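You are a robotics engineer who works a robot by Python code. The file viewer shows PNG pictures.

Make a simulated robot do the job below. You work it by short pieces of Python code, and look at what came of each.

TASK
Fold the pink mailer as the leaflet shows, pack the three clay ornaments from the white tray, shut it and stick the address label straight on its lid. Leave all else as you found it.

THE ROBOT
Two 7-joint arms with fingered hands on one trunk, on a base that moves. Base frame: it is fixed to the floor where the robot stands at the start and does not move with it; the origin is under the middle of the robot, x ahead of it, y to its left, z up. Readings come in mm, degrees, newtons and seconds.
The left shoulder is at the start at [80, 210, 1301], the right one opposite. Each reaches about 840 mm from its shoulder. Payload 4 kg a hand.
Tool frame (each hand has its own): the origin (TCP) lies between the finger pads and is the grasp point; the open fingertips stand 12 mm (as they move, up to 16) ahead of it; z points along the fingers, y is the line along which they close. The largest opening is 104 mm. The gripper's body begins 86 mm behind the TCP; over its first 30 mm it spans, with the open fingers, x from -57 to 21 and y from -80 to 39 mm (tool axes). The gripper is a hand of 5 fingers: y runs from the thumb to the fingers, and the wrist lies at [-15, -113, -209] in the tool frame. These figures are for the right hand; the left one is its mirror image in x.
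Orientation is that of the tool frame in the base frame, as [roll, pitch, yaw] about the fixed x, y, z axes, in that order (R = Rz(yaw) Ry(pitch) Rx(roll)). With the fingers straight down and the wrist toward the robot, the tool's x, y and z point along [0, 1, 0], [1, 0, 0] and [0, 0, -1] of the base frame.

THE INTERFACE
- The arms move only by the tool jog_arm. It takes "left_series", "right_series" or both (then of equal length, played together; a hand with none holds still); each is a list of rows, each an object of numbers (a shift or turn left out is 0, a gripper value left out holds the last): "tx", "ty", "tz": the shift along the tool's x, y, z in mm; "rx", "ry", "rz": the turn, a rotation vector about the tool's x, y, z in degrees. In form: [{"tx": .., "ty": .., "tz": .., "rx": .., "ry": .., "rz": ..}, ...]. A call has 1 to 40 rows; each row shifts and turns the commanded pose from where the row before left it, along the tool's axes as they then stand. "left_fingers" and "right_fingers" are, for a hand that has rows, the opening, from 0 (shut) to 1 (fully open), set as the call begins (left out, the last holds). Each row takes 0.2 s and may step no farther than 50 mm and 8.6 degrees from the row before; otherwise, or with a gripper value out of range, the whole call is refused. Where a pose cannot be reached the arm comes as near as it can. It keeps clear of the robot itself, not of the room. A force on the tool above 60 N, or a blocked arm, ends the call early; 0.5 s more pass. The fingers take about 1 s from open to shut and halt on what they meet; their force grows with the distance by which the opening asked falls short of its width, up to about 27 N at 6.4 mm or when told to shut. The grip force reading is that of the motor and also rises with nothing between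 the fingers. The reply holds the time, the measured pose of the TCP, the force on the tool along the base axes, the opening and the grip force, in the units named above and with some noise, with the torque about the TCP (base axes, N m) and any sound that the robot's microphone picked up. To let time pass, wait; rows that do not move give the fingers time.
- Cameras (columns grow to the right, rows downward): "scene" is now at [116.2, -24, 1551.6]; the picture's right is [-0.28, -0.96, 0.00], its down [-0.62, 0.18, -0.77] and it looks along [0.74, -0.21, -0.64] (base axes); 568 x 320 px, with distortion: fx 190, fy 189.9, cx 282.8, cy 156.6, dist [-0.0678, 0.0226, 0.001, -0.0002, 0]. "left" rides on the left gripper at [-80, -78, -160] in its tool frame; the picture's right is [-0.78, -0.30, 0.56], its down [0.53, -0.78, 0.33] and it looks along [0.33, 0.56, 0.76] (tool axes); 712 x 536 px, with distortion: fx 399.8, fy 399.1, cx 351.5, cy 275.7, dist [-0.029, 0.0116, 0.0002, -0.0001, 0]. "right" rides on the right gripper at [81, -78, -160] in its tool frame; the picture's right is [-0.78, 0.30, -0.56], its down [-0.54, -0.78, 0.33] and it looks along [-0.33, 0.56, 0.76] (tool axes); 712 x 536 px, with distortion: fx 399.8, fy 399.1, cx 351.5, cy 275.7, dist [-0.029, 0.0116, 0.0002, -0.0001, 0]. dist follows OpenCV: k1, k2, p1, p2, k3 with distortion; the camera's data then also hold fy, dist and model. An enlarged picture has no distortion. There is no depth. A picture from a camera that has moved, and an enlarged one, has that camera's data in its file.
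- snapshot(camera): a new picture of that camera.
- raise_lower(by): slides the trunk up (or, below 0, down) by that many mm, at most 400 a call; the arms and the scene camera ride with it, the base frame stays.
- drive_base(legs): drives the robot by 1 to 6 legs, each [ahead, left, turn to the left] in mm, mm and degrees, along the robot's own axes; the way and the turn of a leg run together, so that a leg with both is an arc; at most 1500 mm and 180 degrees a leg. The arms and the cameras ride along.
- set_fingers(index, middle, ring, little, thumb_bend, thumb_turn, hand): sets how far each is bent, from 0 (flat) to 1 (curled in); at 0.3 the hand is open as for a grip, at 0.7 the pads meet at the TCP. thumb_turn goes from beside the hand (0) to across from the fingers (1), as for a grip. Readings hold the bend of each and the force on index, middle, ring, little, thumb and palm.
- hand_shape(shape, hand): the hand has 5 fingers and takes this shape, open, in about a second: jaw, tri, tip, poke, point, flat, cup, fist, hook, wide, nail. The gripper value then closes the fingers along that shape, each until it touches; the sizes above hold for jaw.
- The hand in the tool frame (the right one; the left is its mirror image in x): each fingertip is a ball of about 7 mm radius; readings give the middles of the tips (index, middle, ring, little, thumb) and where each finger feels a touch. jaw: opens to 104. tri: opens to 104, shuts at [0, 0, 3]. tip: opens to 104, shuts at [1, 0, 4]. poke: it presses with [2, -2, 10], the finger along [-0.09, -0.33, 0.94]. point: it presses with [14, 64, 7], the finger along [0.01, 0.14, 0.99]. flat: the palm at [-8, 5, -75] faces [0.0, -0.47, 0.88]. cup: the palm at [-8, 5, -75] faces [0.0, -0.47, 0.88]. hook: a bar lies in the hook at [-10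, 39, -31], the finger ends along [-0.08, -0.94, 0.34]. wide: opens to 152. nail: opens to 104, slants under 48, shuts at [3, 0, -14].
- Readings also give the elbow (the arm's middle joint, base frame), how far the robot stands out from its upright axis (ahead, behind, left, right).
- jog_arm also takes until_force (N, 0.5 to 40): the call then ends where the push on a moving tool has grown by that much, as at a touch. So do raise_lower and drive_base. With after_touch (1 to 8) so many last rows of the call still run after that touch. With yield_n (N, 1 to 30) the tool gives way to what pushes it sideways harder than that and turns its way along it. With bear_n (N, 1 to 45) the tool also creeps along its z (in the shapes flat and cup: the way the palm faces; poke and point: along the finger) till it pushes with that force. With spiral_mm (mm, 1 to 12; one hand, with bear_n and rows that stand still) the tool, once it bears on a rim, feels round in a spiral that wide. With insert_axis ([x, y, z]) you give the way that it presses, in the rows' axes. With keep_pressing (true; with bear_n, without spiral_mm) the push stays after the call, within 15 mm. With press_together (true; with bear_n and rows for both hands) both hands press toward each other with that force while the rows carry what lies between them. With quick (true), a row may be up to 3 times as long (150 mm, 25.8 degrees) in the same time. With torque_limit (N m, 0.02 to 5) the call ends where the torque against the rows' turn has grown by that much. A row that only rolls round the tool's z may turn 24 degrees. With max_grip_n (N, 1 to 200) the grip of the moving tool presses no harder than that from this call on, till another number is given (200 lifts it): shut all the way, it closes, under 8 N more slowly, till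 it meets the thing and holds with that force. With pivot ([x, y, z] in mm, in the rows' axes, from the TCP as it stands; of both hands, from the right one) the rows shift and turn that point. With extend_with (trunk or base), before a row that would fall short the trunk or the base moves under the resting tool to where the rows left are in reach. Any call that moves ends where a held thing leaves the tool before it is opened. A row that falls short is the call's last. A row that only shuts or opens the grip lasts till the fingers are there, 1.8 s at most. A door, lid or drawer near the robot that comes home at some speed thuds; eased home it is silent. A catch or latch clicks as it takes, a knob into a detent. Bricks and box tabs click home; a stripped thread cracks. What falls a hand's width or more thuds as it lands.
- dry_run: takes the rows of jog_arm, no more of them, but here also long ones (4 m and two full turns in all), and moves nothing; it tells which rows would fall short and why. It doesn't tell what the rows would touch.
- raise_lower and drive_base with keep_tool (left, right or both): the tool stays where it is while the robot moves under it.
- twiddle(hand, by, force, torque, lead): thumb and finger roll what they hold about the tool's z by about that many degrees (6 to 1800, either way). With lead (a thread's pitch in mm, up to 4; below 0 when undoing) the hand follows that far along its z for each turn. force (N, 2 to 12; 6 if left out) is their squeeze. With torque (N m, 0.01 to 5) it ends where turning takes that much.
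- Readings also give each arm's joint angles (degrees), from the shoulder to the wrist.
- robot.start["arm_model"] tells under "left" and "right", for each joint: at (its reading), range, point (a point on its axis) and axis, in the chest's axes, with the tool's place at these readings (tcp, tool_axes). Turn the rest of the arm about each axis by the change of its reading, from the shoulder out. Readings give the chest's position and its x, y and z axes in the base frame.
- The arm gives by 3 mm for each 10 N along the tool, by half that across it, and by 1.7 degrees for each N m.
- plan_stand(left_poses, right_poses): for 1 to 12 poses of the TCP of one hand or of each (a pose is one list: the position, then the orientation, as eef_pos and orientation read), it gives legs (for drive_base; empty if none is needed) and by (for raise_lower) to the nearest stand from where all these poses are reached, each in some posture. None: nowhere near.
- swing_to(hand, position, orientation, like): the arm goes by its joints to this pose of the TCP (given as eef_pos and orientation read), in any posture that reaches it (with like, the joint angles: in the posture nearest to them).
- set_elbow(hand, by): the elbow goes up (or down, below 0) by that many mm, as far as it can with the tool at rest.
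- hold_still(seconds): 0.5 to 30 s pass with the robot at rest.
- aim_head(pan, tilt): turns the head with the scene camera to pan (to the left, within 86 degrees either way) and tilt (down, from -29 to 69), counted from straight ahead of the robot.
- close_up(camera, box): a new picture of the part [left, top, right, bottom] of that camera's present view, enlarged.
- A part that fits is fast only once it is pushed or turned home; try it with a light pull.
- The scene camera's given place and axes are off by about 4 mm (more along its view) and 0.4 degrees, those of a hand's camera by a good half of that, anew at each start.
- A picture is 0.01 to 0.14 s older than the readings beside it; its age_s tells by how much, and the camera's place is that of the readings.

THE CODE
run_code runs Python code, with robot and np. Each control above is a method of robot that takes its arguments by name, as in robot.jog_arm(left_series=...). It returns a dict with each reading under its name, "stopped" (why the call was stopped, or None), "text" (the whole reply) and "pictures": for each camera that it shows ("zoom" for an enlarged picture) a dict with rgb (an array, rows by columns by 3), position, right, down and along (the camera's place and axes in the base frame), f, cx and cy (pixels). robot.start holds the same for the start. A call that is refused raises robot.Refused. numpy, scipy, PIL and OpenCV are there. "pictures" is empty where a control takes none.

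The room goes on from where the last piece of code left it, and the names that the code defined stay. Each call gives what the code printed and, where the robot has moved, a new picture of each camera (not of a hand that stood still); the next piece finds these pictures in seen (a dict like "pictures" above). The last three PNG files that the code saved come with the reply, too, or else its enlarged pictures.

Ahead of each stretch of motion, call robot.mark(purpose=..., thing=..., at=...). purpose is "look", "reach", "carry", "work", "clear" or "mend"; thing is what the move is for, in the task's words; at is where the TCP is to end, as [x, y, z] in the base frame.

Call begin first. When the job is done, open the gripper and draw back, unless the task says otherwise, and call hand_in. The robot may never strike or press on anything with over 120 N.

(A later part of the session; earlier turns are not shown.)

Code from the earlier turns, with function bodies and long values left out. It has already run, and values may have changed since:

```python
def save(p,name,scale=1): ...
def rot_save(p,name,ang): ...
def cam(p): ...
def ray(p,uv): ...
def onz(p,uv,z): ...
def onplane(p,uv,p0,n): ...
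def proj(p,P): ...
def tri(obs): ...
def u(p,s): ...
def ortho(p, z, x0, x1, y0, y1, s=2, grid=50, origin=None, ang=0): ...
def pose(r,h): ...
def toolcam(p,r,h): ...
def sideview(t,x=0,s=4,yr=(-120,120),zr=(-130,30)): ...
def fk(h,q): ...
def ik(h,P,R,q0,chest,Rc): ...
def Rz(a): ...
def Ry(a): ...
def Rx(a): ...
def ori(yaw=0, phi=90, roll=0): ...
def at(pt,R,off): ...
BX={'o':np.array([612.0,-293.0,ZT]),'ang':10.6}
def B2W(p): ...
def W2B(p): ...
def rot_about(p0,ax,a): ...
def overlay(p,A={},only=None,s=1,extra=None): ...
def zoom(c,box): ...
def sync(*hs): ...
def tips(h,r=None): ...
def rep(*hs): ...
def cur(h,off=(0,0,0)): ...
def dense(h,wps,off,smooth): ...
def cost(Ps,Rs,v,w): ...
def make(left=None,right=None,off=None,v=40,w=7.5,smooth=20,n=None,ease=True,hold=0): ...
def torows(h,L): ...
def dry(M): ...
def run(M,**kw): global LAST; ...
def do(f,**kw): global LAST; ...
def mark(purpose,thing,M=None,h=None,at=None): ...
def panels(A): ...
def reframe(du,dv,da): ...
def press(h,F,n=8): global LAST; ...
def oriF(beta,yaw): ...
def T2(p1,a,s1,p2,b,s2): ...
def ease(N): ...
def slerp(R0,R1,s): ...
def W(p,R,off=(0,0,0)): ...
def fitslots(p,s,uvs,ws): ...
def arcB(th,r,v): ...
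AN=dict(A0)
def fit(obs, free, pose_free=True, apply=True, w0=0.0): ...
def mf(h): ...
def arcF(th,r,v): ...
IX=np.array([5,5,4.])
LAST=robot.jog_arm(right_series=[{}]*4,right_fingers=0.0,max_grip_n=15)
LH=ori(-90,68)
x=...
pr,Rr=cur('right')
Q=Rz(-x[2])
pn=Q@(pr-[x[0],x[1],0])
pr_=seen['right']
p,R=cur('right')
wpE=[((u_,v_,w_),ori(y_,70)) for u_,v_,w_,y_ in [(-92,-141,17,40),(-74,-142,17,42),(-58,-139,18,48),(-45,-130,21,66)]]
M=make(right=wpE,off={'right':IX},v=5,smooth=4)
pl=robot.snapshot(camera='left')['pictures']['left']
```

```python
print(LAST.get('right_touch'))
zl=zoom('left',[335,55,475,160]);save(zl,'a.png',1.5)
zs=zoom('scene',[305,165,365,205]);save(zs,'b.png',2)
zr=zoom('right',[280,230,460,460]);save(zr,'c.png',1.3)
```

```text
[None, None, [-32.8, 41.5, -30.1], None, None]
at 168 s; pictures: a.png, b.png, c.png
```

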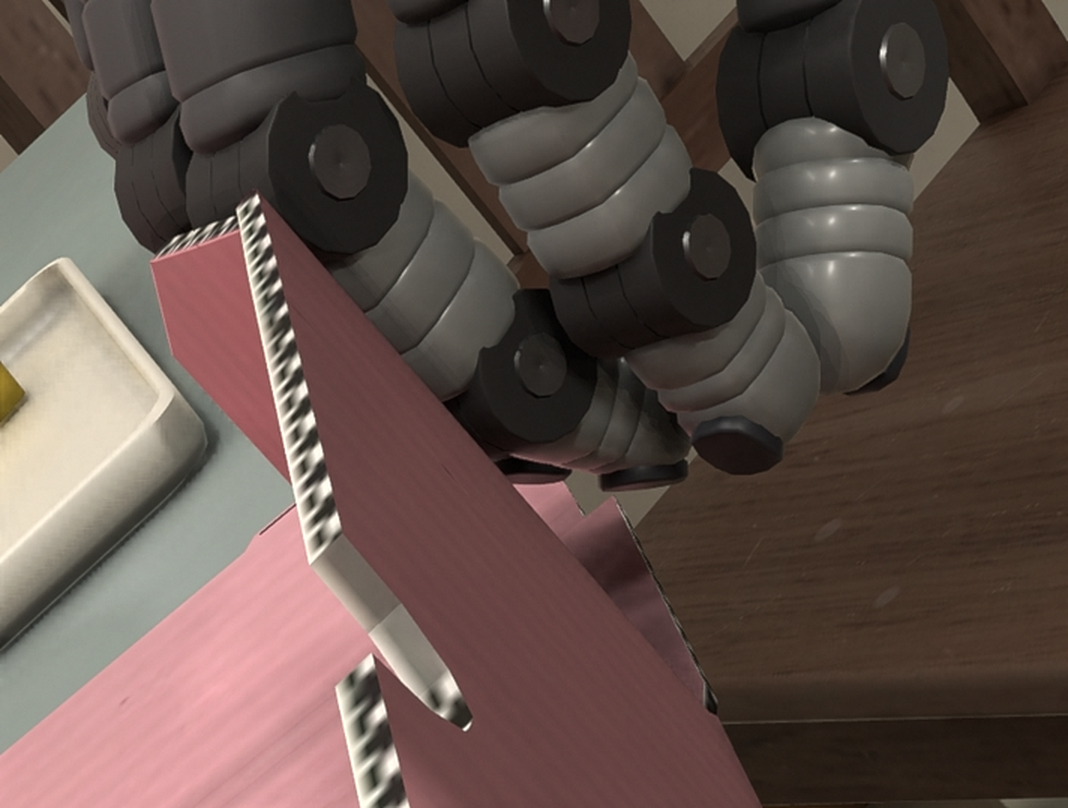

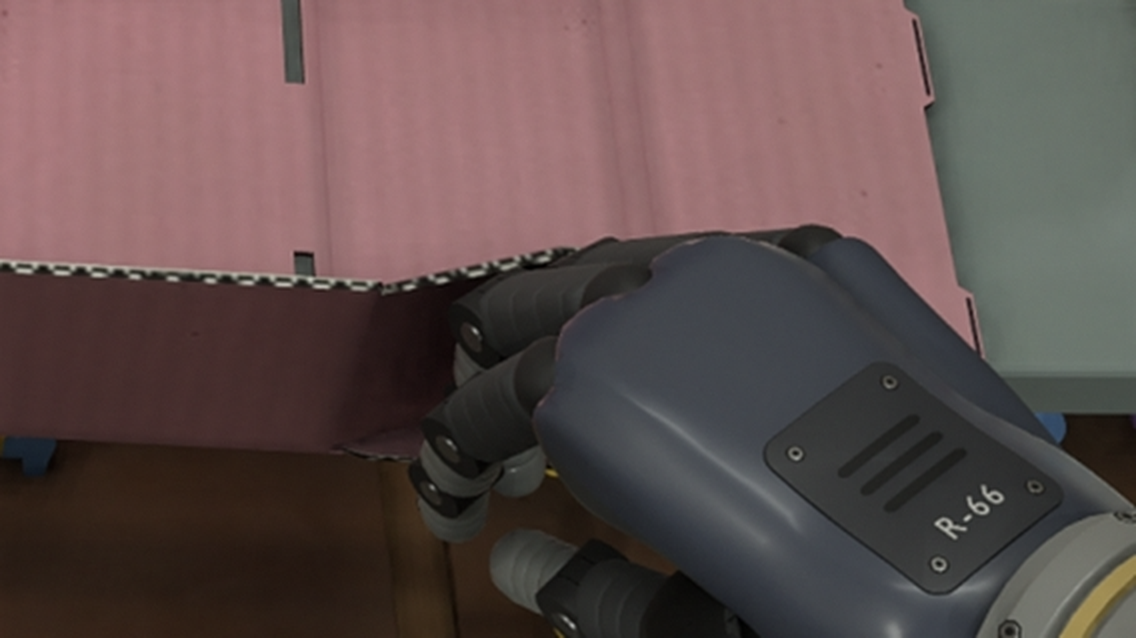

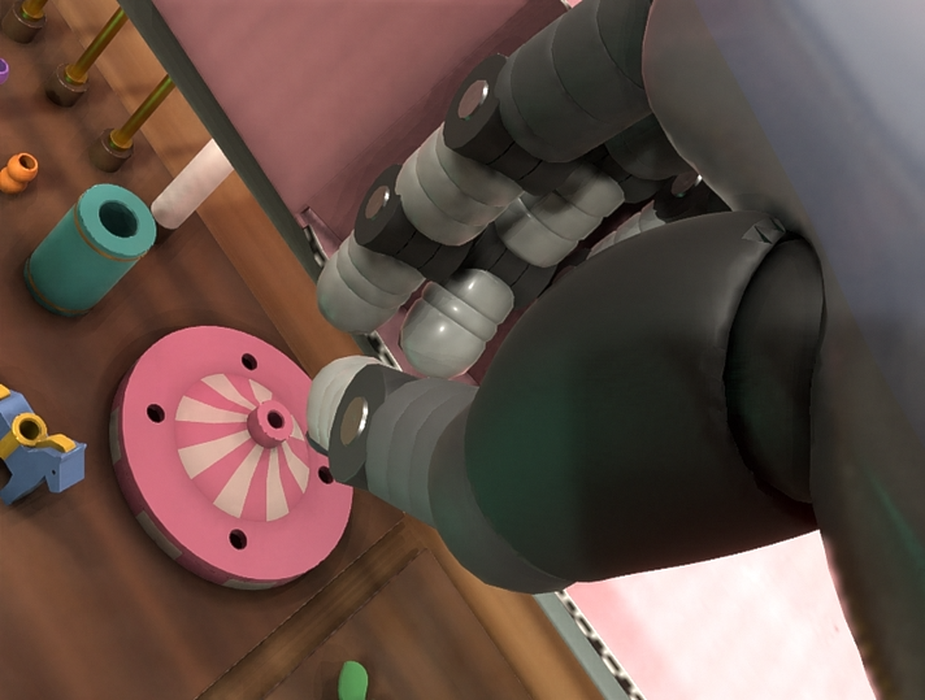

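```python
AN.update(f=95,fr=20)
fit([(pl,1,'slotl-1',1,(420,447)),(pl,1,'slotl1',2,(278,505)),(pl,1,'slotl1',0,(324,477)),(pl,1,'slotr1',2,(309,240)),(pl,1,'f',2,(415,287)),(pl,1,'lid',3,(31,112)),(seen['right'],1,'lid',3,(640,81))],['f','b'])
def repress(h,mm):
    sync(h);p,R=cur(h);return [(p+[0,0,-mm],R)]
sync()
M=make(left=repress('left',8),right=[((-98,-141,27),ori(40,48))],off={'right':IX},v=15,w=6);dry(M);mark('mend','pink mailer front ear',M,'right');run(M);print(tips('right'))
wpE=[((u_,v_,w_),ori(y_,48)) for u_,v_,w_,y_ in [(-76,-142,26,42),(-59,-139,26,48),(-45,-130,26,66)]]
M=make(right=wpE,off={'right':IX},v=6,smooth=4);dry(M);mark('work','pink mailer front ear',M);run(M,until_force=4.5);rep('left');print(LAST.get('right_touch'))
pl=robot.snapshot(camera='left')['pictures']['left'];save(overlay(pl,{**AN,'f':85,'fr':65},s=1.5),'a.png')
```

```text
pose [7.3 1.2 2.7] {'f': 94.2, 'b': 69.4} res [0.7 1.  0.9 0.4 1.5 0.7 0.8]
DRY {'left': 5, 'right': 5} every row is in reach
left fingertips at the last pose, as now bent (base frame): [[519.0, -283.0, 820.0], [537.0, -276.0, 822.0], [553.0, -275.0, 824.0], [573.0, -302.0, 850.0], [527.0, -277.0, 825.0]]
right fingertips at the last pose, as now bent (base frame): [[453.0, -478.0, 854.0], [465.0, -489.0, 854.0], [476.0, -503.0, 857.0], [482.0, -518.0, 868.0], [447.0, -493.0, 842.0]]
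t 169.9 stopped None ["left joints allow a turn about the tool's z of: [110.0, -180.0]", "right joints allow a turn about the tool's z of: [50.0, -210.0]"]
  left tcp [-3.8 53.3  8.4] err [-0.1  0.1  6.7] 0.4 F [-2.  -0.5 17.2] w 0.2 ff [0.0, 26.6, 0.0, 0.0, 0.1, 0.1] q [2, 22, -2, 73, 61, -94, -87]
    idx [-10.9  47.8   5.3] mid [ 7.2 53.7  7.7] thumb [-3.1 52.  10.6]
  right tcp [-101.7 -148.3   28.6] err [-2.1  0.6  2. ] 0.6 F [-0.1 -0.6  0.4] w 2.9 ff [0.0, 0.0, 0.3, 0.0, 0.0, 0.1] q [-76, -66, 26, 109, 44, 29, -10]
    idx [ -99.  -137.2   31.1] mid [ -86.7 -150.    32.5] thumb [-105.9 -151.3   19.7]
[[ -99.  -137.2   31.1]
 [ -86.7 -150.    32.5]
 [ -78.3 -165.    35.8]
 [ -73.7 -180.3   44.7]
 [-105.9 -151.3   19.7]]
DRY {'right': 12} every row is in reach
right fingertips at the last pose, as now bent (base frame): [[503.0, -460.0, 853.0], [519.0, -465.0, 853.0], [534.0, -473.0, 856.0], [547.0, -483.0, 867.0], [504.0, -476.0, 841.0]]
t 173.6 stopped None ["right joints allow a turn about the tool's z of: [170.0, -60.0]"]
  right tcp [ -46.5 -137.3   28.4] err [-3.4  0.6  2.8] 0.3 F [ 0.4 -1.1 -1.2] w 3.4 ff [0.0, 0.9, 0.0, 0.0, 0.0, 0.0] q [-98, -67, 48, 91, 1, 40, 43]
    idx [ -48.8 -126.1   30.9] mid [ -32.2 -132.3   32.2] thumb [ -49.  -141.8   19.5]
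t 173.6 stopped None ["right joints allow a turn about the tool's z of: [170.0, -60.0]"]
  left tcp [-3.5 53.2  8.4] err [0.2 0.1 6.7] 0.4 F [-1.1  1.4 16.9] w 0.2 ff [0.0, 26.2, 0.0, 0.1, 0.0, 0.0] q [2, 22, -2, 74, 61, -94, -87]
    idx [-10.6  47.7   5.3] mid [ 7.5 53.6  7.7] thumb [-2.8 51.9 10.6]
[None, [-9.4, 29.7, -0.6], None, None, None]
at 174 s; pictures: scene, right, a.png
```

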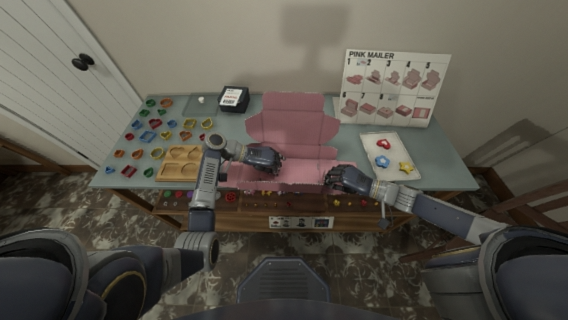

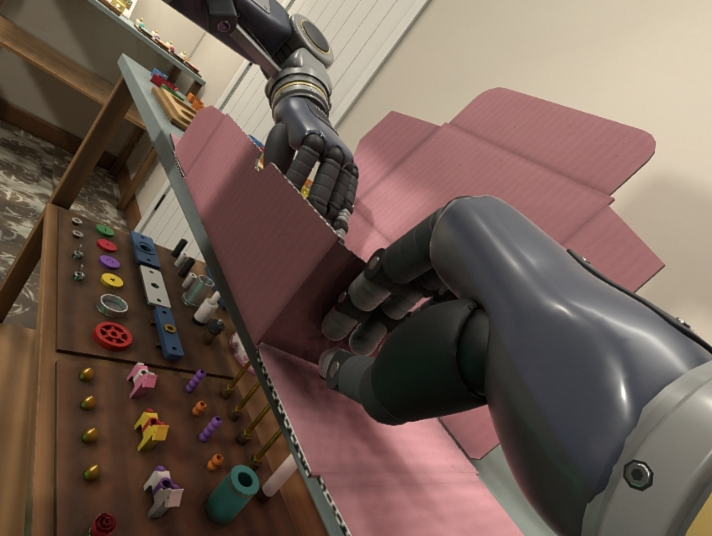

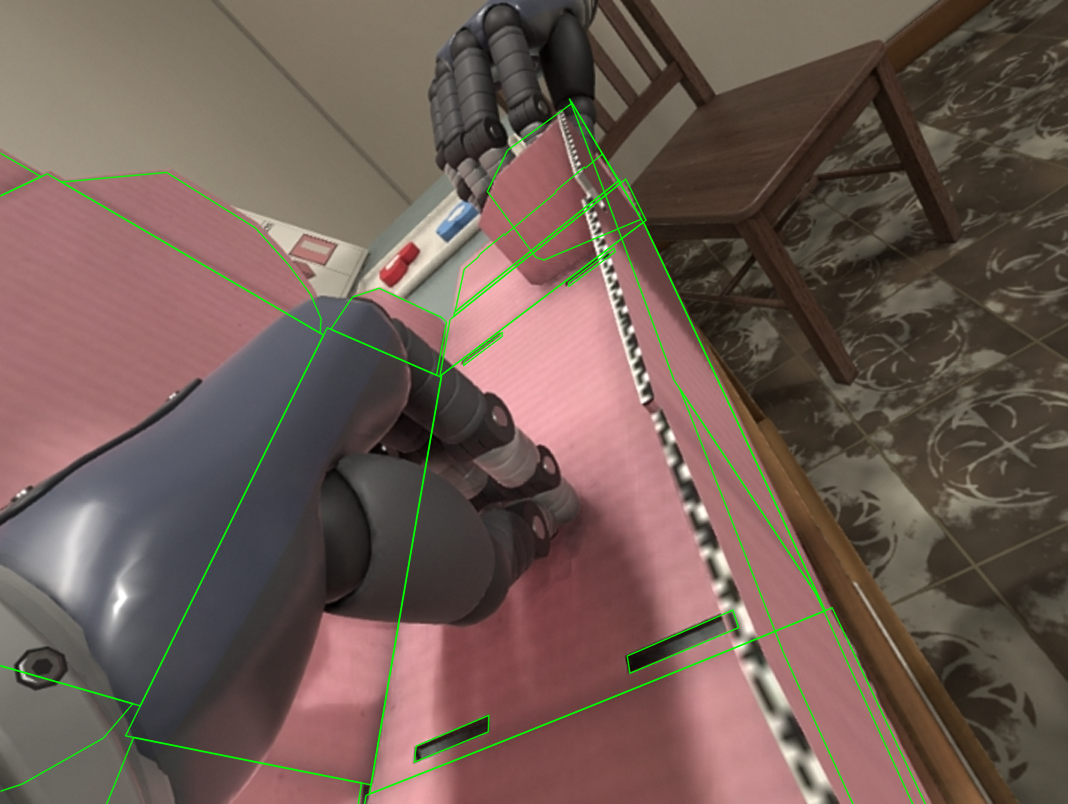

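```python
wpE=[((u_,v_,w_),ori(y_,ph)) for u_,v_,w_,y_,ph in [(-33,-114,27,80,50),(-29,-93,29,88,52),(-40,-76,31,88,54),(-52,-67,32,88,55)]]
M=make(right=wpE,off={'right':IX},v=9,smooth=4,hold=2);dry(M);run(M);print(LAST.get('right_touch'))
pl=robot.snapshot(camera='left')['pictures']['left'];save(overlay(pl,{**AN,'f':70,'fr':135},s=1.5),'a.png')
```

```text
DRY {'right': 12} every row is in reach
right fingertips at the last pose, as now bent (base frame): [[487.0, -398.0, 859.0], [504.0, -397.0, 859.0], [520.0, -398.0, 862.0], [537.0, -402.0, 873.0], [494.0, -414.0, 849.0]]
t 179.5 stopped None ["right joints allow a turn about the tool's z of: [70.0, -10.0]"]
  right tcp [-50.1 -73.4  34. ] err [-2.9  0.2  1.6] 0.5 F [ 0.9 -0.3  0.2] w 4.1 ff [0.6, 0.0, 0.0, 0.1, 0.1, 0.1] q [-18, 12, 42, 86, -116, 109, 89]
    idx [-56.3 -64.6  34.6] mid [-38.7 -63.   36.6] thumb [-50.7 -79.5  25.8]
[[9.5, 9.2, 12.1], None, None, None, None]
at 179 s; pictures: scene, right, a.png
```

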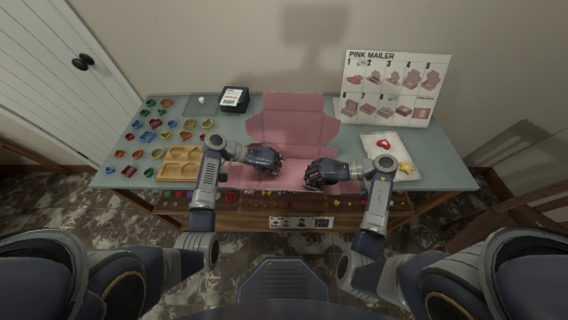

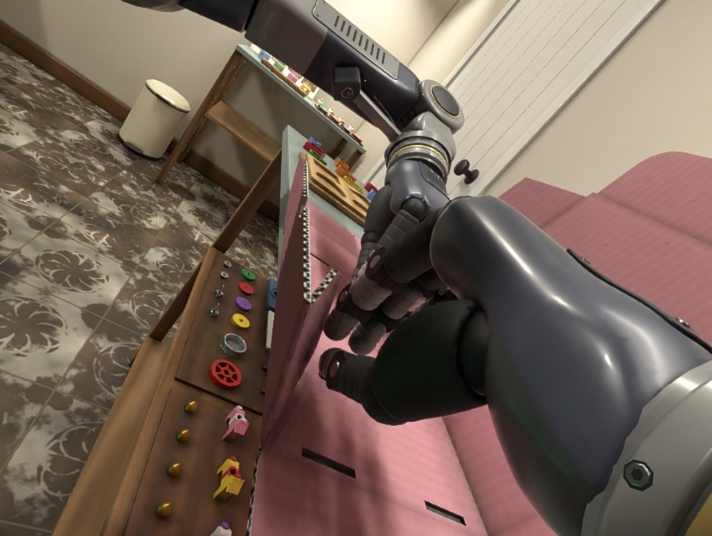

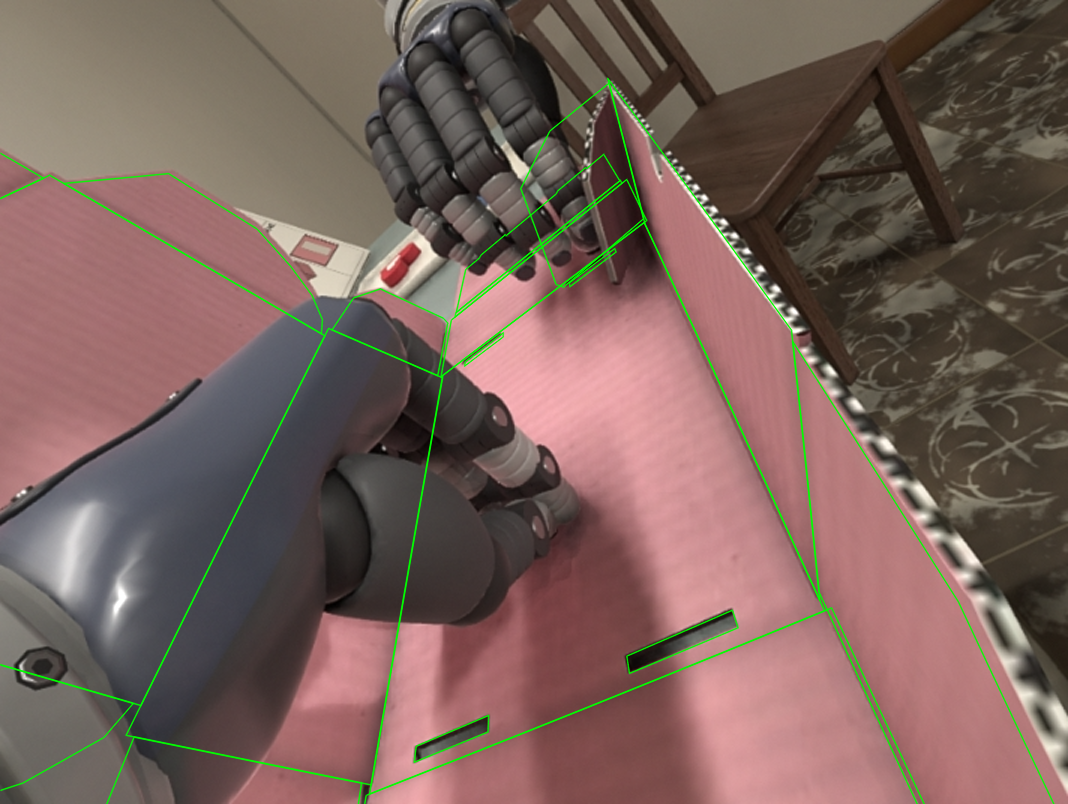

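```python
AN.update(f=70,fr=150)
fit([(pl,1.5,'fr',1,(618,281)),(pl,1.5,'fr',3,(586,178)),(pl,1.5,'f',2,(798,338))],['f','fr'],pose_free=False)
sync('right')
M=make(right=[((-30,-80,34),ori(86,54)),((-20,-112,34),ori(85,52)),((-18,-160,34),ori(83,50)),((20,-198,34),ori(80,48))],off={'right':IX},v=24,smooth=8);dry(M);mark('clear','pink mailer front ear',M);run(M)
pl=robot.snapshot(camera='left')['pictures']['left'];save(overlay(pl,{**AN,'f':76,'fr':90},s=1.5,only=['f','fr','b','br','lid']),'a.png')
```

```text
pose [ 0.  0. -0.] {'f': 69.3, 'fr': 160.8} res [1.2 0.7 1.5]
DRY {'right': 8} every row is in reach
right fingertips at the last pose, as now bent (base frame): [[576.0, -521.0, 859.0], [593.0, -522.0, 860.0], [609.0, -525.0, 863.0], [625.0, -533.0, 873.0], [581.0, -536.0, 848.0]]
t 181.5 stopped None ["right joints allow a turn about the tool's z of: [80.0, -270.0]"]
  right tcp [  23.8 -206.1   33.9] err [-0.  -0.9  0.3] 0.5 F [-0.1  0.  -0.4] w 4.1 ff [0.0, 0.0, 0.0, 0.0, 0.1, 0.1] q [27, 28, 14, 59, -111, 113, 81]
    idx [  19.  -196.7   35.6] mid [  36.6 -197.9   37.6] thumb [  22.4 -211.1   25. ]
at 181 s; pictures: scene, right, a.png
```

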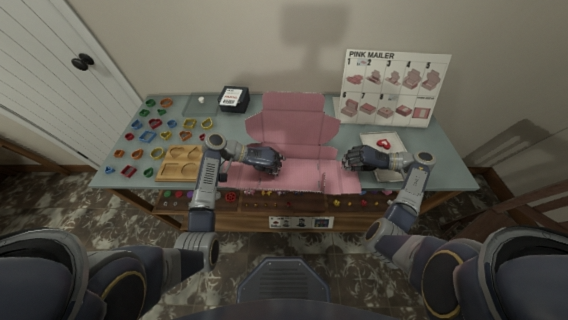

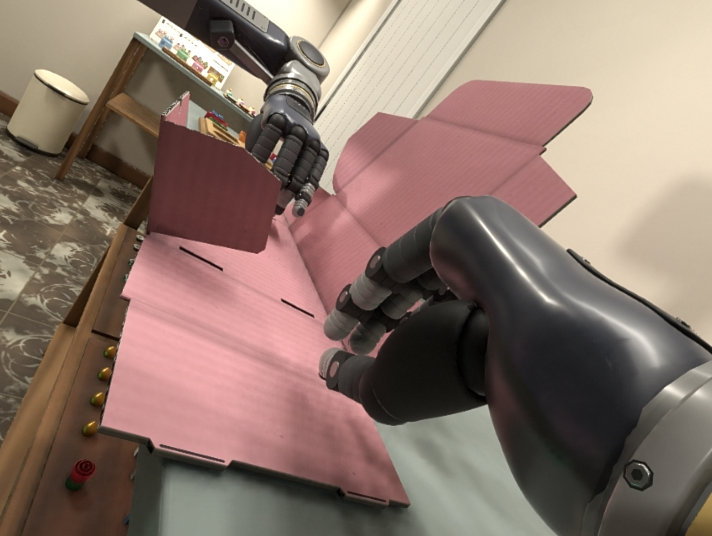

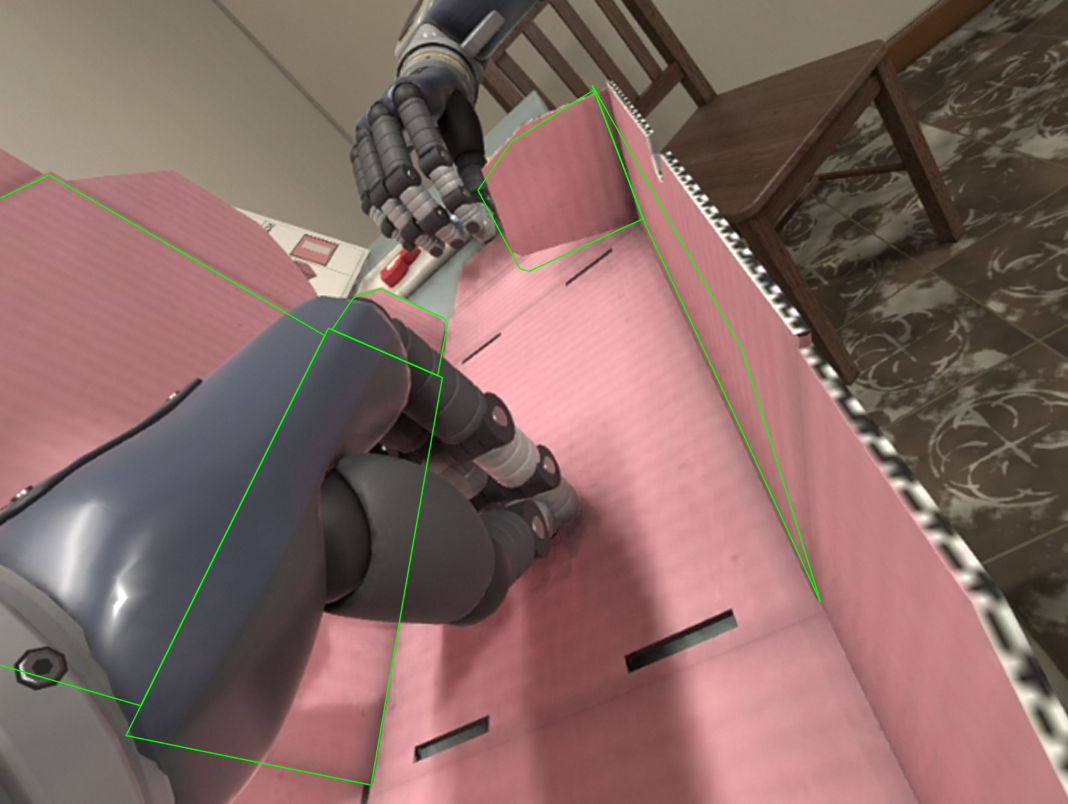

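```python
pr_=seen['right'];AN.update(f=69,fr=85)
fit([(pl,1.5,'fr',1,(530,255)),(pl,1.5,'fr',3,(484,175)),(pl,1.5,'f',2,(800,338)),(pr_,1,'fr',1,(263,252)),(pr_,1,'fr',3,(281,180)),(pr_,1,'fr',4,(245,148)),(pr_,1,'lid',3,(545,151)),(pr_,1,'lid',2,(429,118)),(pr_,1,'b',2,(331,193)),(pr_,1,'wr',5,(577,196)),(pr_,1,'s2r',1,(100,428)),(pr_,1,'s2r',10,(409,503))],['f','fr','b','lid'])
RB=ori(72,48,18)
M=make(right=[((70,-202,32),ori(74,48,10)),((106,-192,28),RB),((104,-161,27),RB)],off={'right':IX},v=24,smooth=8);dry(M);mark('reach','pink mailer back ear',M);run(M)
wpE=[((u_,v_,w_),ori(y_,48,ro)) for u_,v_,w_,y_,ro in [(78,-160,26,72,18),(54,-156,26,72,15),(34,-141,26,70,8)]]
M=make(right=wpE,off={'right':IX},v=6,smooth=4);dry(M);mark('work','pink mailer back ear',M);run(M,until_force=4.5);rep('left');print(LAST.get('right_touch'))
pl=robot.snapshot(camera='left')['pictures']['left'];save(overlay(pl,{**AN,'b':85,'br':60},s=1.5,only=['f','fr','b','br','lid']),'a.png')
```

```text
pose [ 0.6 -0.8  0.6] {'f': 70.4, 'fr': 83.8, 'b': 74.1, 'lid': 0.6} res [4.2 3.  2.8 3.7 1.1 1.  1.2 3.8 2.2 1.5 2.1 1.4]
DRY {'right': 7} every row is in reach
right fingertips at the last pose, as now bent (base frame): [[659.0, -475.0, 852.0], [675.0, -477.0, 847.0], [691.0, -482.0, 846.0], [707.0, -493.0, 850.0], [658.0, -489.0, 839.0]]
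t 183.2 stopped None ["right joints allow a turn about the tool's z of: [70.0, -20.0]"]
  right tcp [ 106.2 -167.7   23.9] err [-0.3  0.8 -1.2] 0.4 F [ 0.8 -0.6 -0.4] w 4.1 ff [0.0, 0.0, 0.0, 0.0, 0.0, 0.1] q [22, 40, 13, 36, -112, 98, 93]
    idx [ 103.5 -157.9   27.4] mid [ 120.5 -161.5   24. ] thumb [ 101.4 -171.6   15.6]
DRY {'right': 14} every row is in reach
right fingertips at the last pose, as now bent (base frame): [[587.0, -463.0, 851.0], [603.0, -466.0, 849.0], [619.0, -472.0, 850.0], [634.0, -483.0, 858.0], [588.0, -478.0, 839.0]]
t 186.9 stopped None ["right joints allow a turn about the tool's z of: [60.0, -360.0]"]
  right tcp [  36.1 -149.1   24.7] err [-0.3 -0.4 -0.2] 0.4 F [-0.6 -0.8  0.2] w 2.9 ff [1.0, 0.1, 0.1, 0.0, 0.1, 0.0] q [17, 20, 16, 67, -107, 99, 92]
    idx [  33.3 -139.1   27.3] mid [  50.5 -143.4   26.9] thumb [  32.7 -153.3   15.9]
t 186.9 stopped None ["right joints allow a turn about the tool's z of: [60.0, -360.0]"]
  left tcp [-3.6 54.1  8.4] err [0.2 0.1 6.7] 0.4 F [-1.6  0.2 16.7] w 0.2 ff [0.1, 26.2, 0.1, 0.0, 0.0, 0.0] q [2, 22, -2, 74, 61, -94, -87]
    idx [-10.7  48.6   5.3] mid [ 7.4 54.4  7.7] thumb [-2.9 52.8 10.6]
[[9.8, 9.1, 12.1], None, None, None, None]
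at 187 s; pictures: scene, right, a.png
```

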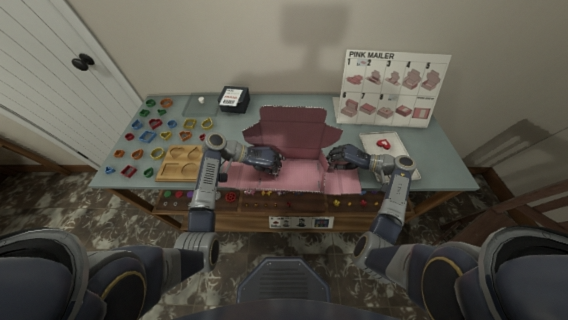

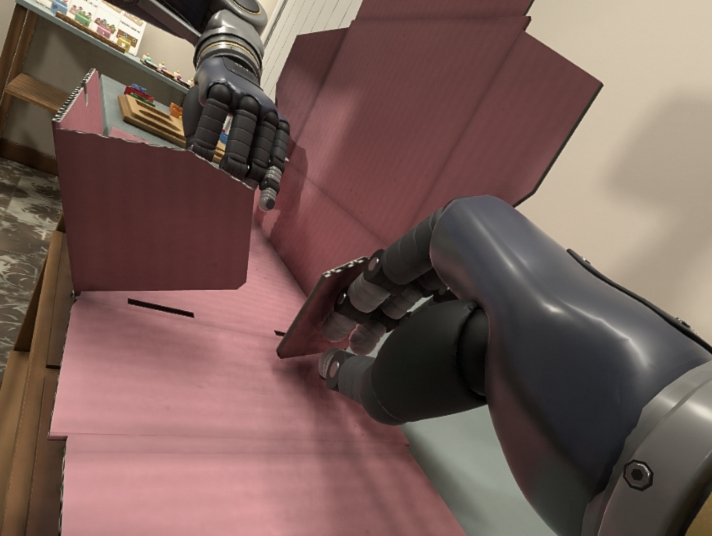

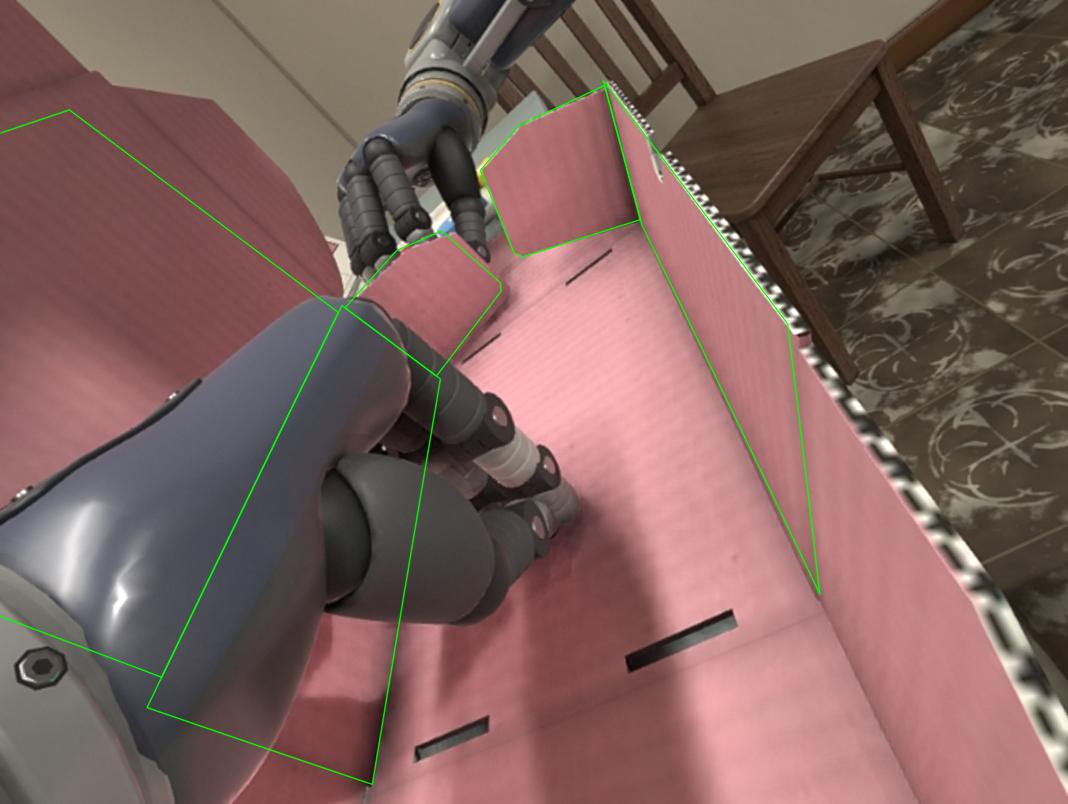

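```python
AN.update(lid=2)
wpE=[((u_,v_,w_),ori(y_,ph,ro)) for u_,v_,w_,y_,ph,ro in [(22,-118,28,66,52,3),(24,-96,33,54,60,0),(38,-77,41,40,68,0),(55,-68,43,30,72,0)]]
M=make(right=wpE,off={'right':IX},v=10,w=5,smooth=4,hold=2);dry(M);run(M);print(LAST.get('right_touch'))
pl=robot.snapshot(camera='left')['pictures']['left'];save(overlay(pl,{**AN,'b':70,'br':155},s=1.5,only=['f','fr','b','br','lid']),'a.png')
zs=zoom('scene',[270,125,360,195]);save(zs,'b.png',1.6)
```

```text
DRY {'right': 15} every row is in reach
right fingertips at the last pose, as now bent (base frame): [[600.0, -388.0, 866.0], [612.0, -401.0, 867.0], [621.0, -414.0, 871.0], [628.0, -428.0, 882.0], [590.0, -403.0, 862.0]]
t 190.2 stopped None ["right joints allow a turn about the tool's z of: [0.0, -320.0]"]
  right tcp [ 51.2 -73.9  44.7] err [-1.1  1.4 -0.6] 0.2 F [-0.5  0.2  0.6] w 4.7 ff [0.1, 0.6, 0.1, 0.0, 0.0, 0.1] q [-5, 4, 1, 106, -158, 58, 155]
    idx [ 56.9 -64.6  43.3] mid [ 66.3 -78.   44. ] thumb [ 43.7 -77.6  38.6]
[None, [-10.4, 29.2, 0.1], None, None, None]
at 190 s; pictures: scene, right, a.png, b.png
```

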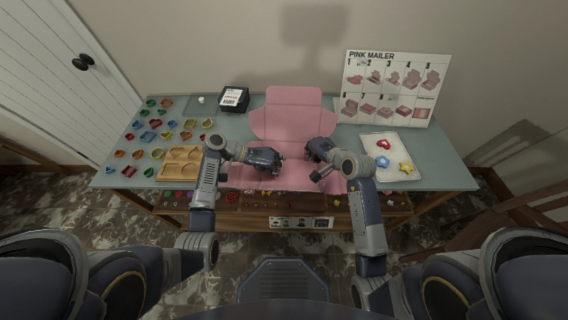

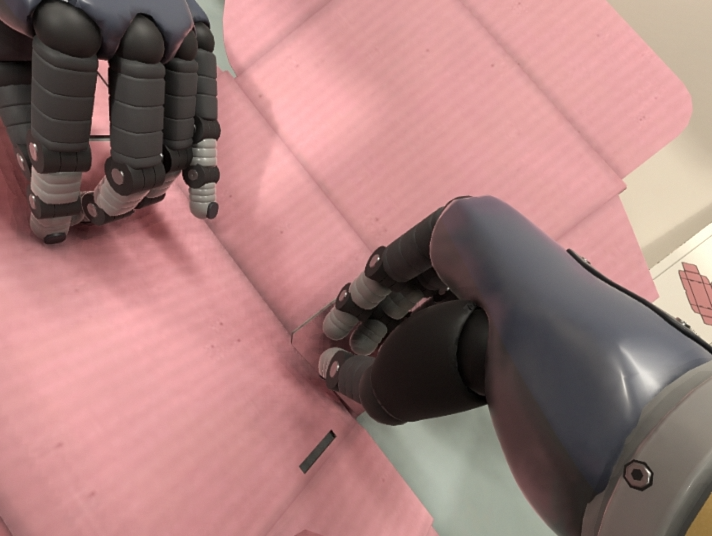

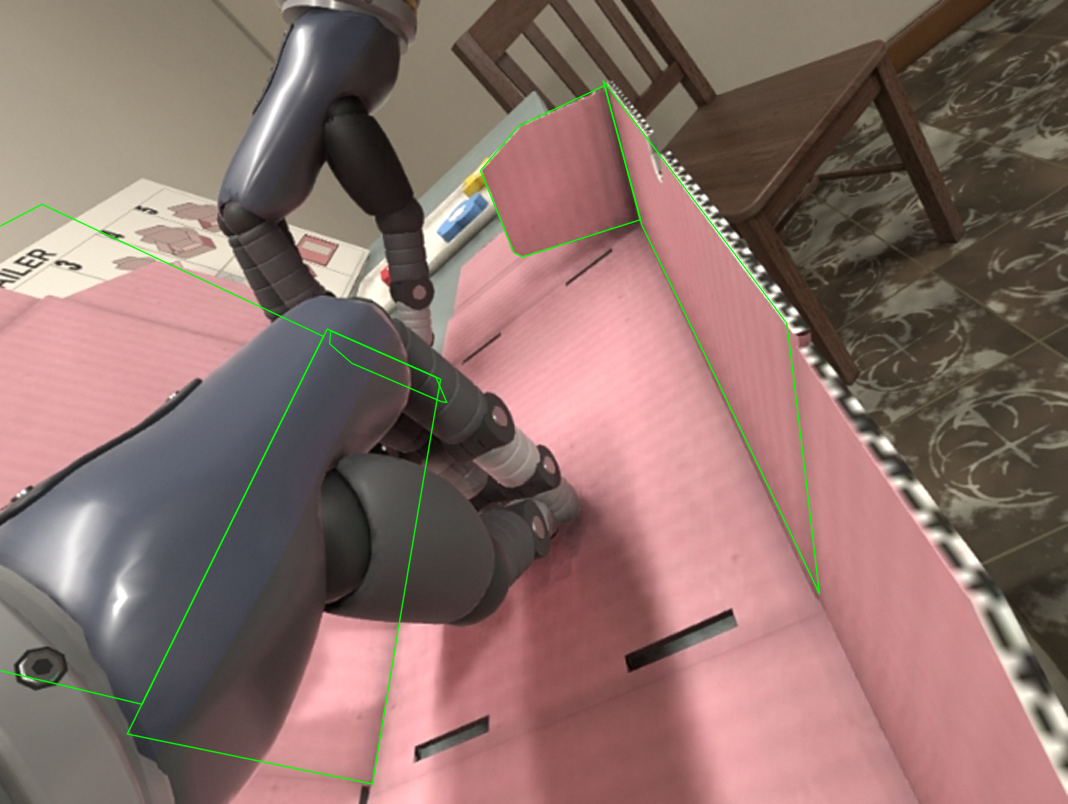

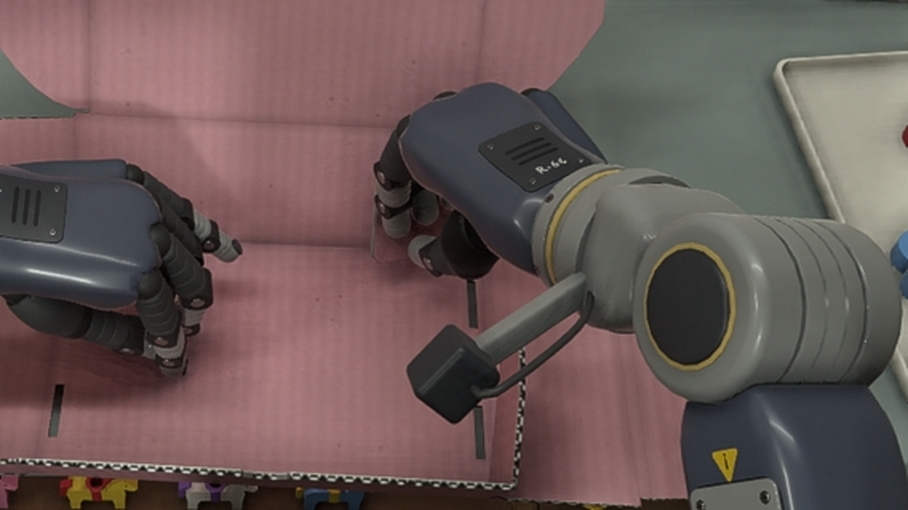

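```python
import inspect
ps=robot.snapshot(camera='scene')['pictures']['scene']
pr=robot.snapshot(camera='right')['pictures']['right']
pl=robot.snapshot(camera='left')['pictures']['left']
z=zoom('scene',[200,60,400,200])
save(z,'a.png');save(pr,'b.png',1.5);save(pl,'c.png',1.5)
rep()
```

```text
t 190.2 stopped None ["right joints allow a turn about the tool's z of: [0.0, -320.0]"]
  left tcp [-3.6 54.1  8.4] err [0.2 0.1 6.7] 0.6 F [-0.2 -1.  16.5] w 0.2 ff [0.0, 26.4, 0.0, 0.0, 0.0, 0.0] q [2, 22, -2, 74, 61, -94, -87]
    idx [-10.7  48.6   5.3] mid [ 7.4 54.4  7.7] thumb [-2.9 52.8 10.6]
  right tcp [ 51.2 -73.9  44.7] err [-1.1  1.4 -0.6] 0.2 F [-0.5  0.2  0.6] w 4.7 ff [0.1, 0.6, 0.1, 0.0, 0.0, 0.1] q [-5, 4, 1, 106, -158, 58, 155]
    idx [ 56.9 -64.6  43.3] mid [ 66.3 -78.   44. ] thumb [ 43.7 -77.6  38.6]
at 190 s; pictures: a.png, b.png, c.png
```

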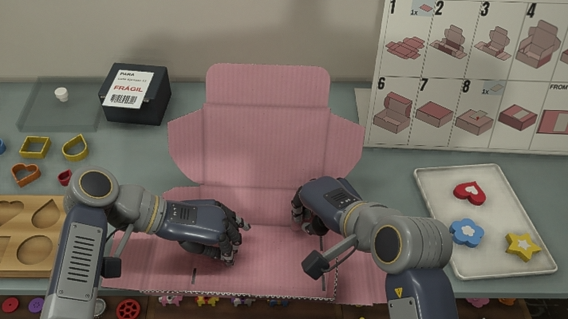

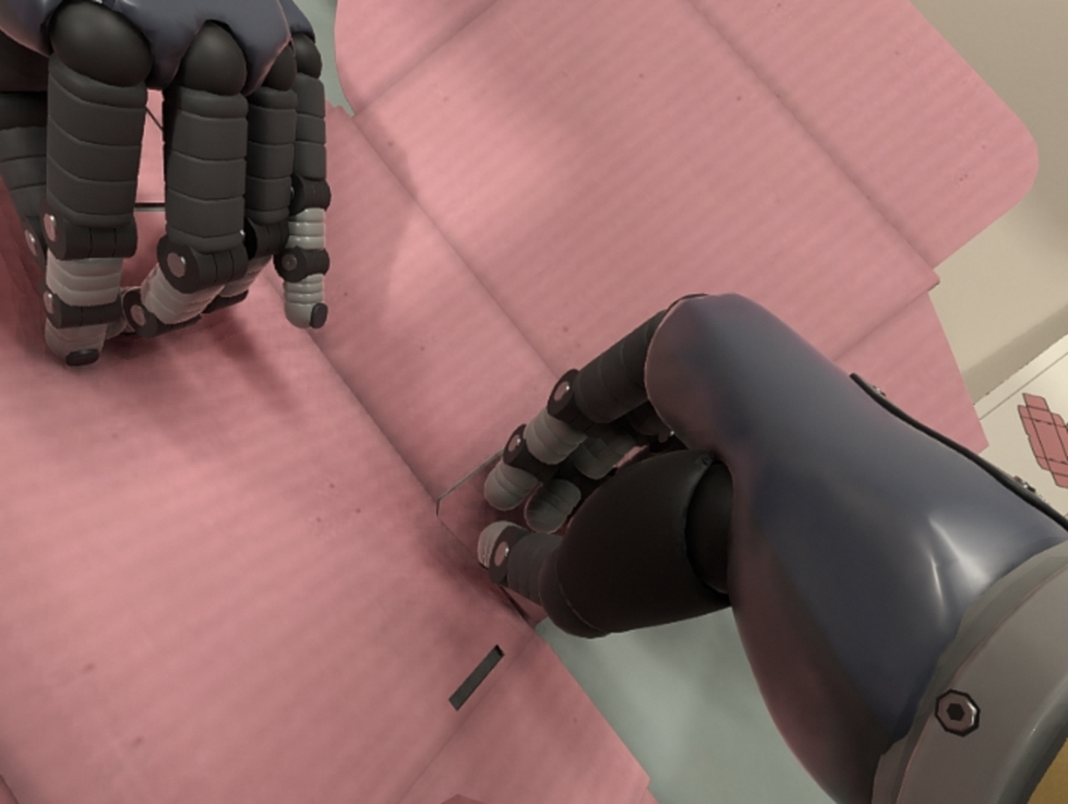

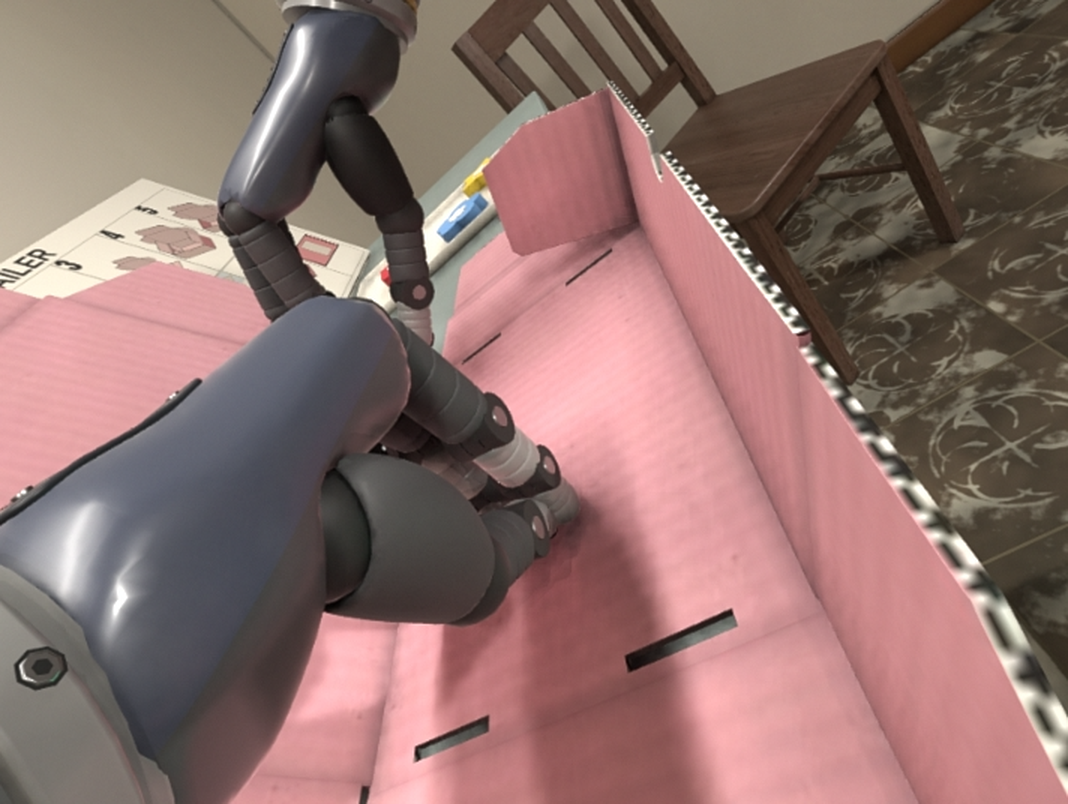

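```python
z1=zoom('right',[250,250,430,430]);save(z1,'a.png',1.5)
z2=zoom('scene',[150,50,390,230]);save(z2,'b.png',2)
print(z1['rgb'].shape,z2['rgb'].shape)
save(overlay(pr,dict(b=55,br=145),s=1.5),'c.png')
```

```text
(539, 712, 3) (319, 568, 3)
at 190 s; pictures: a.png, b.png, c.png
```

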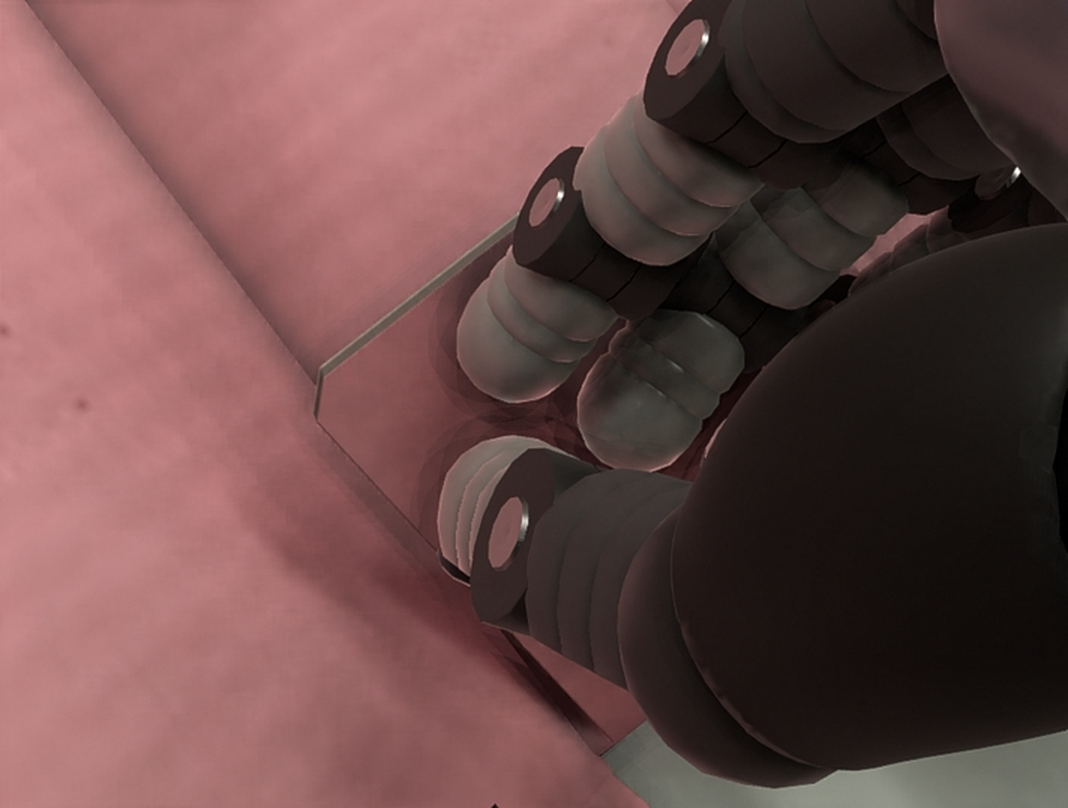

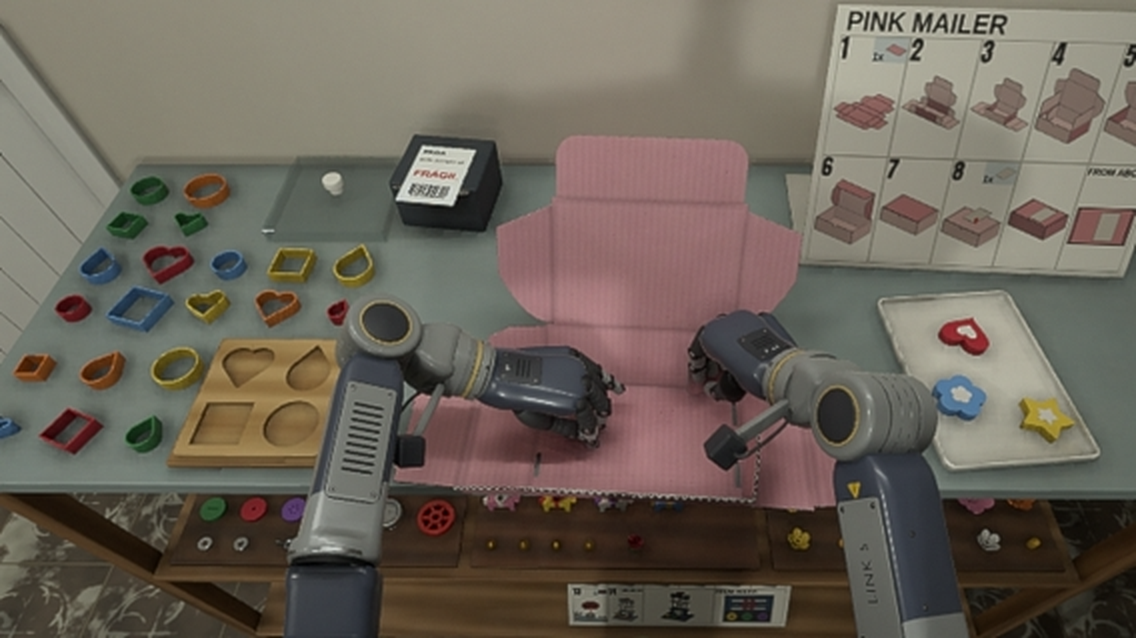

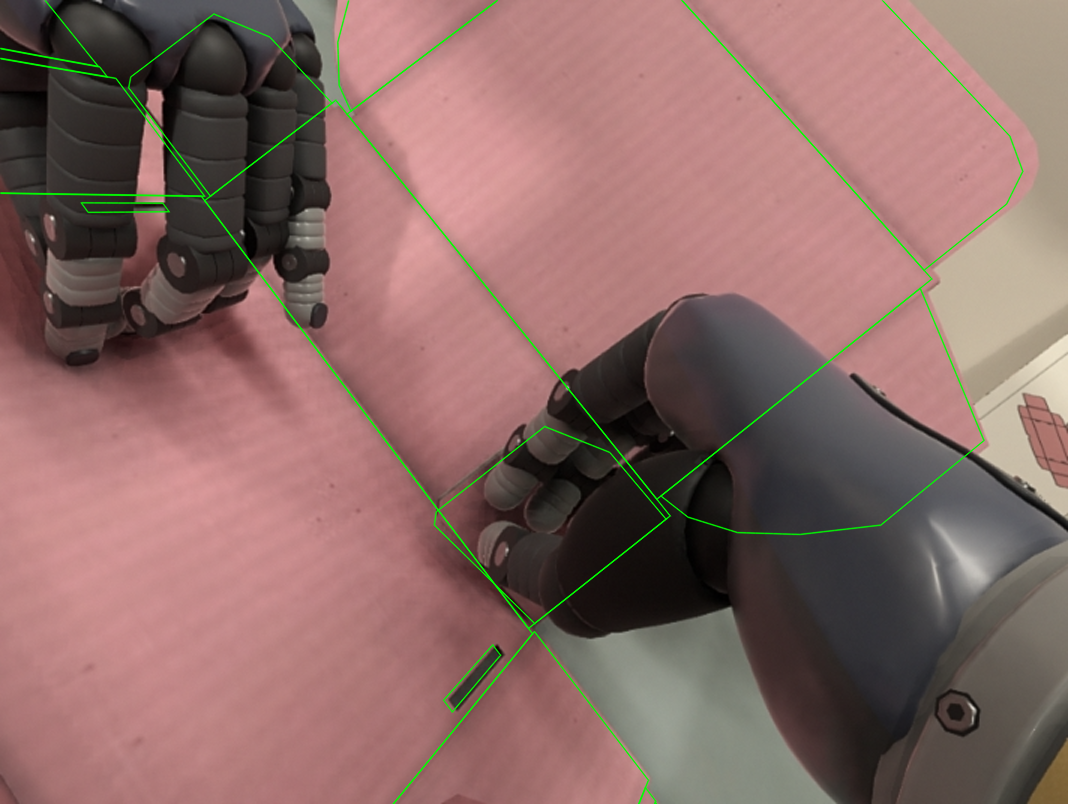

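```python
fit([(z1,1.5,'br',1,(317,420)),(z1,1.5,'br',2,(321,374)),(pr,1.5,'lid',2,(938,285)),(pr,1.5,'lid',1,(353,117)),(pr,1.5,'b',2,(340,106)),(pr,1.5,'slotr1',0,(450,699)),(pr,1.5,'slotr1',3,(497,646)),(z2,2,'f',3,(752,503))],['b','br','lid','f'],apply=False)
for k in('f','b','lid','br'): print(k,panels({**AN,'b':55,'br':148})[k].round(0).tolist())
```

```text
pose [ -4.3 -43.   15.2] {'b': 93.7, 'br': 178.7, 'lid': 53.7, 'f': 58.9} res [ 16.4  16.5 112.4  34.8  36.6  33.5  26.1  65.8]
f [[-71.0, -110.0, 2.0], [-71.0, 110.0, 2.0], [-94.0, 110.0, 67.0], [-94.0, -110.0, 67.0]]
b [[71.0, -110.0, 2.0], [71.0, 110.0, 2.0], [111.0, 110.0, 58.0], [111.0, -110.0, 58.0]]
lid [[111.0, -102.0, 58.0], [111.0, 102.0, 58.0], [187.0, 102.0, 175.0], [187.0, -102.0, 175.0]]
br [[73.0, -110.0, 4.0], [46.0, -56.0, 23.0], [46.0, -53.0, 27.0], [72.0, -53.0, 64.0], [90.0, -74.0, 67.0], [110.0, -110.0, 57.0]]
at 190 s; pictures: none, as the robot has not moved
```

```python
AN.update(b=55,br=148)
fit([(z1,1.5,'br',1,(317,420)),(z1,1.5,'br',2,(321,374)),(pr,1.5,'lid',3,(938,285)),(pr,1.5,'lid',1,(353,117)),(pr,1.5,'b',2,(340,106)),(pr,1.5,'slotr1',0,(450,699)),(pr,1.5,'slotr1',3,(497,646)),(z2,2,'f',3,(752,503))],['b','br','lid','f'],apply=False)
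```

```text
pose [ 1.9 -1.1 -0.4] {'b': 54.9, 'br': 151.7, 'lid': 0.4, 'f': 68.2} res [0.5 0.5 1.  0.5 1.5 0.8 0.2 0.8]
at 190 s; pictures: none, as the robot has not moved
```

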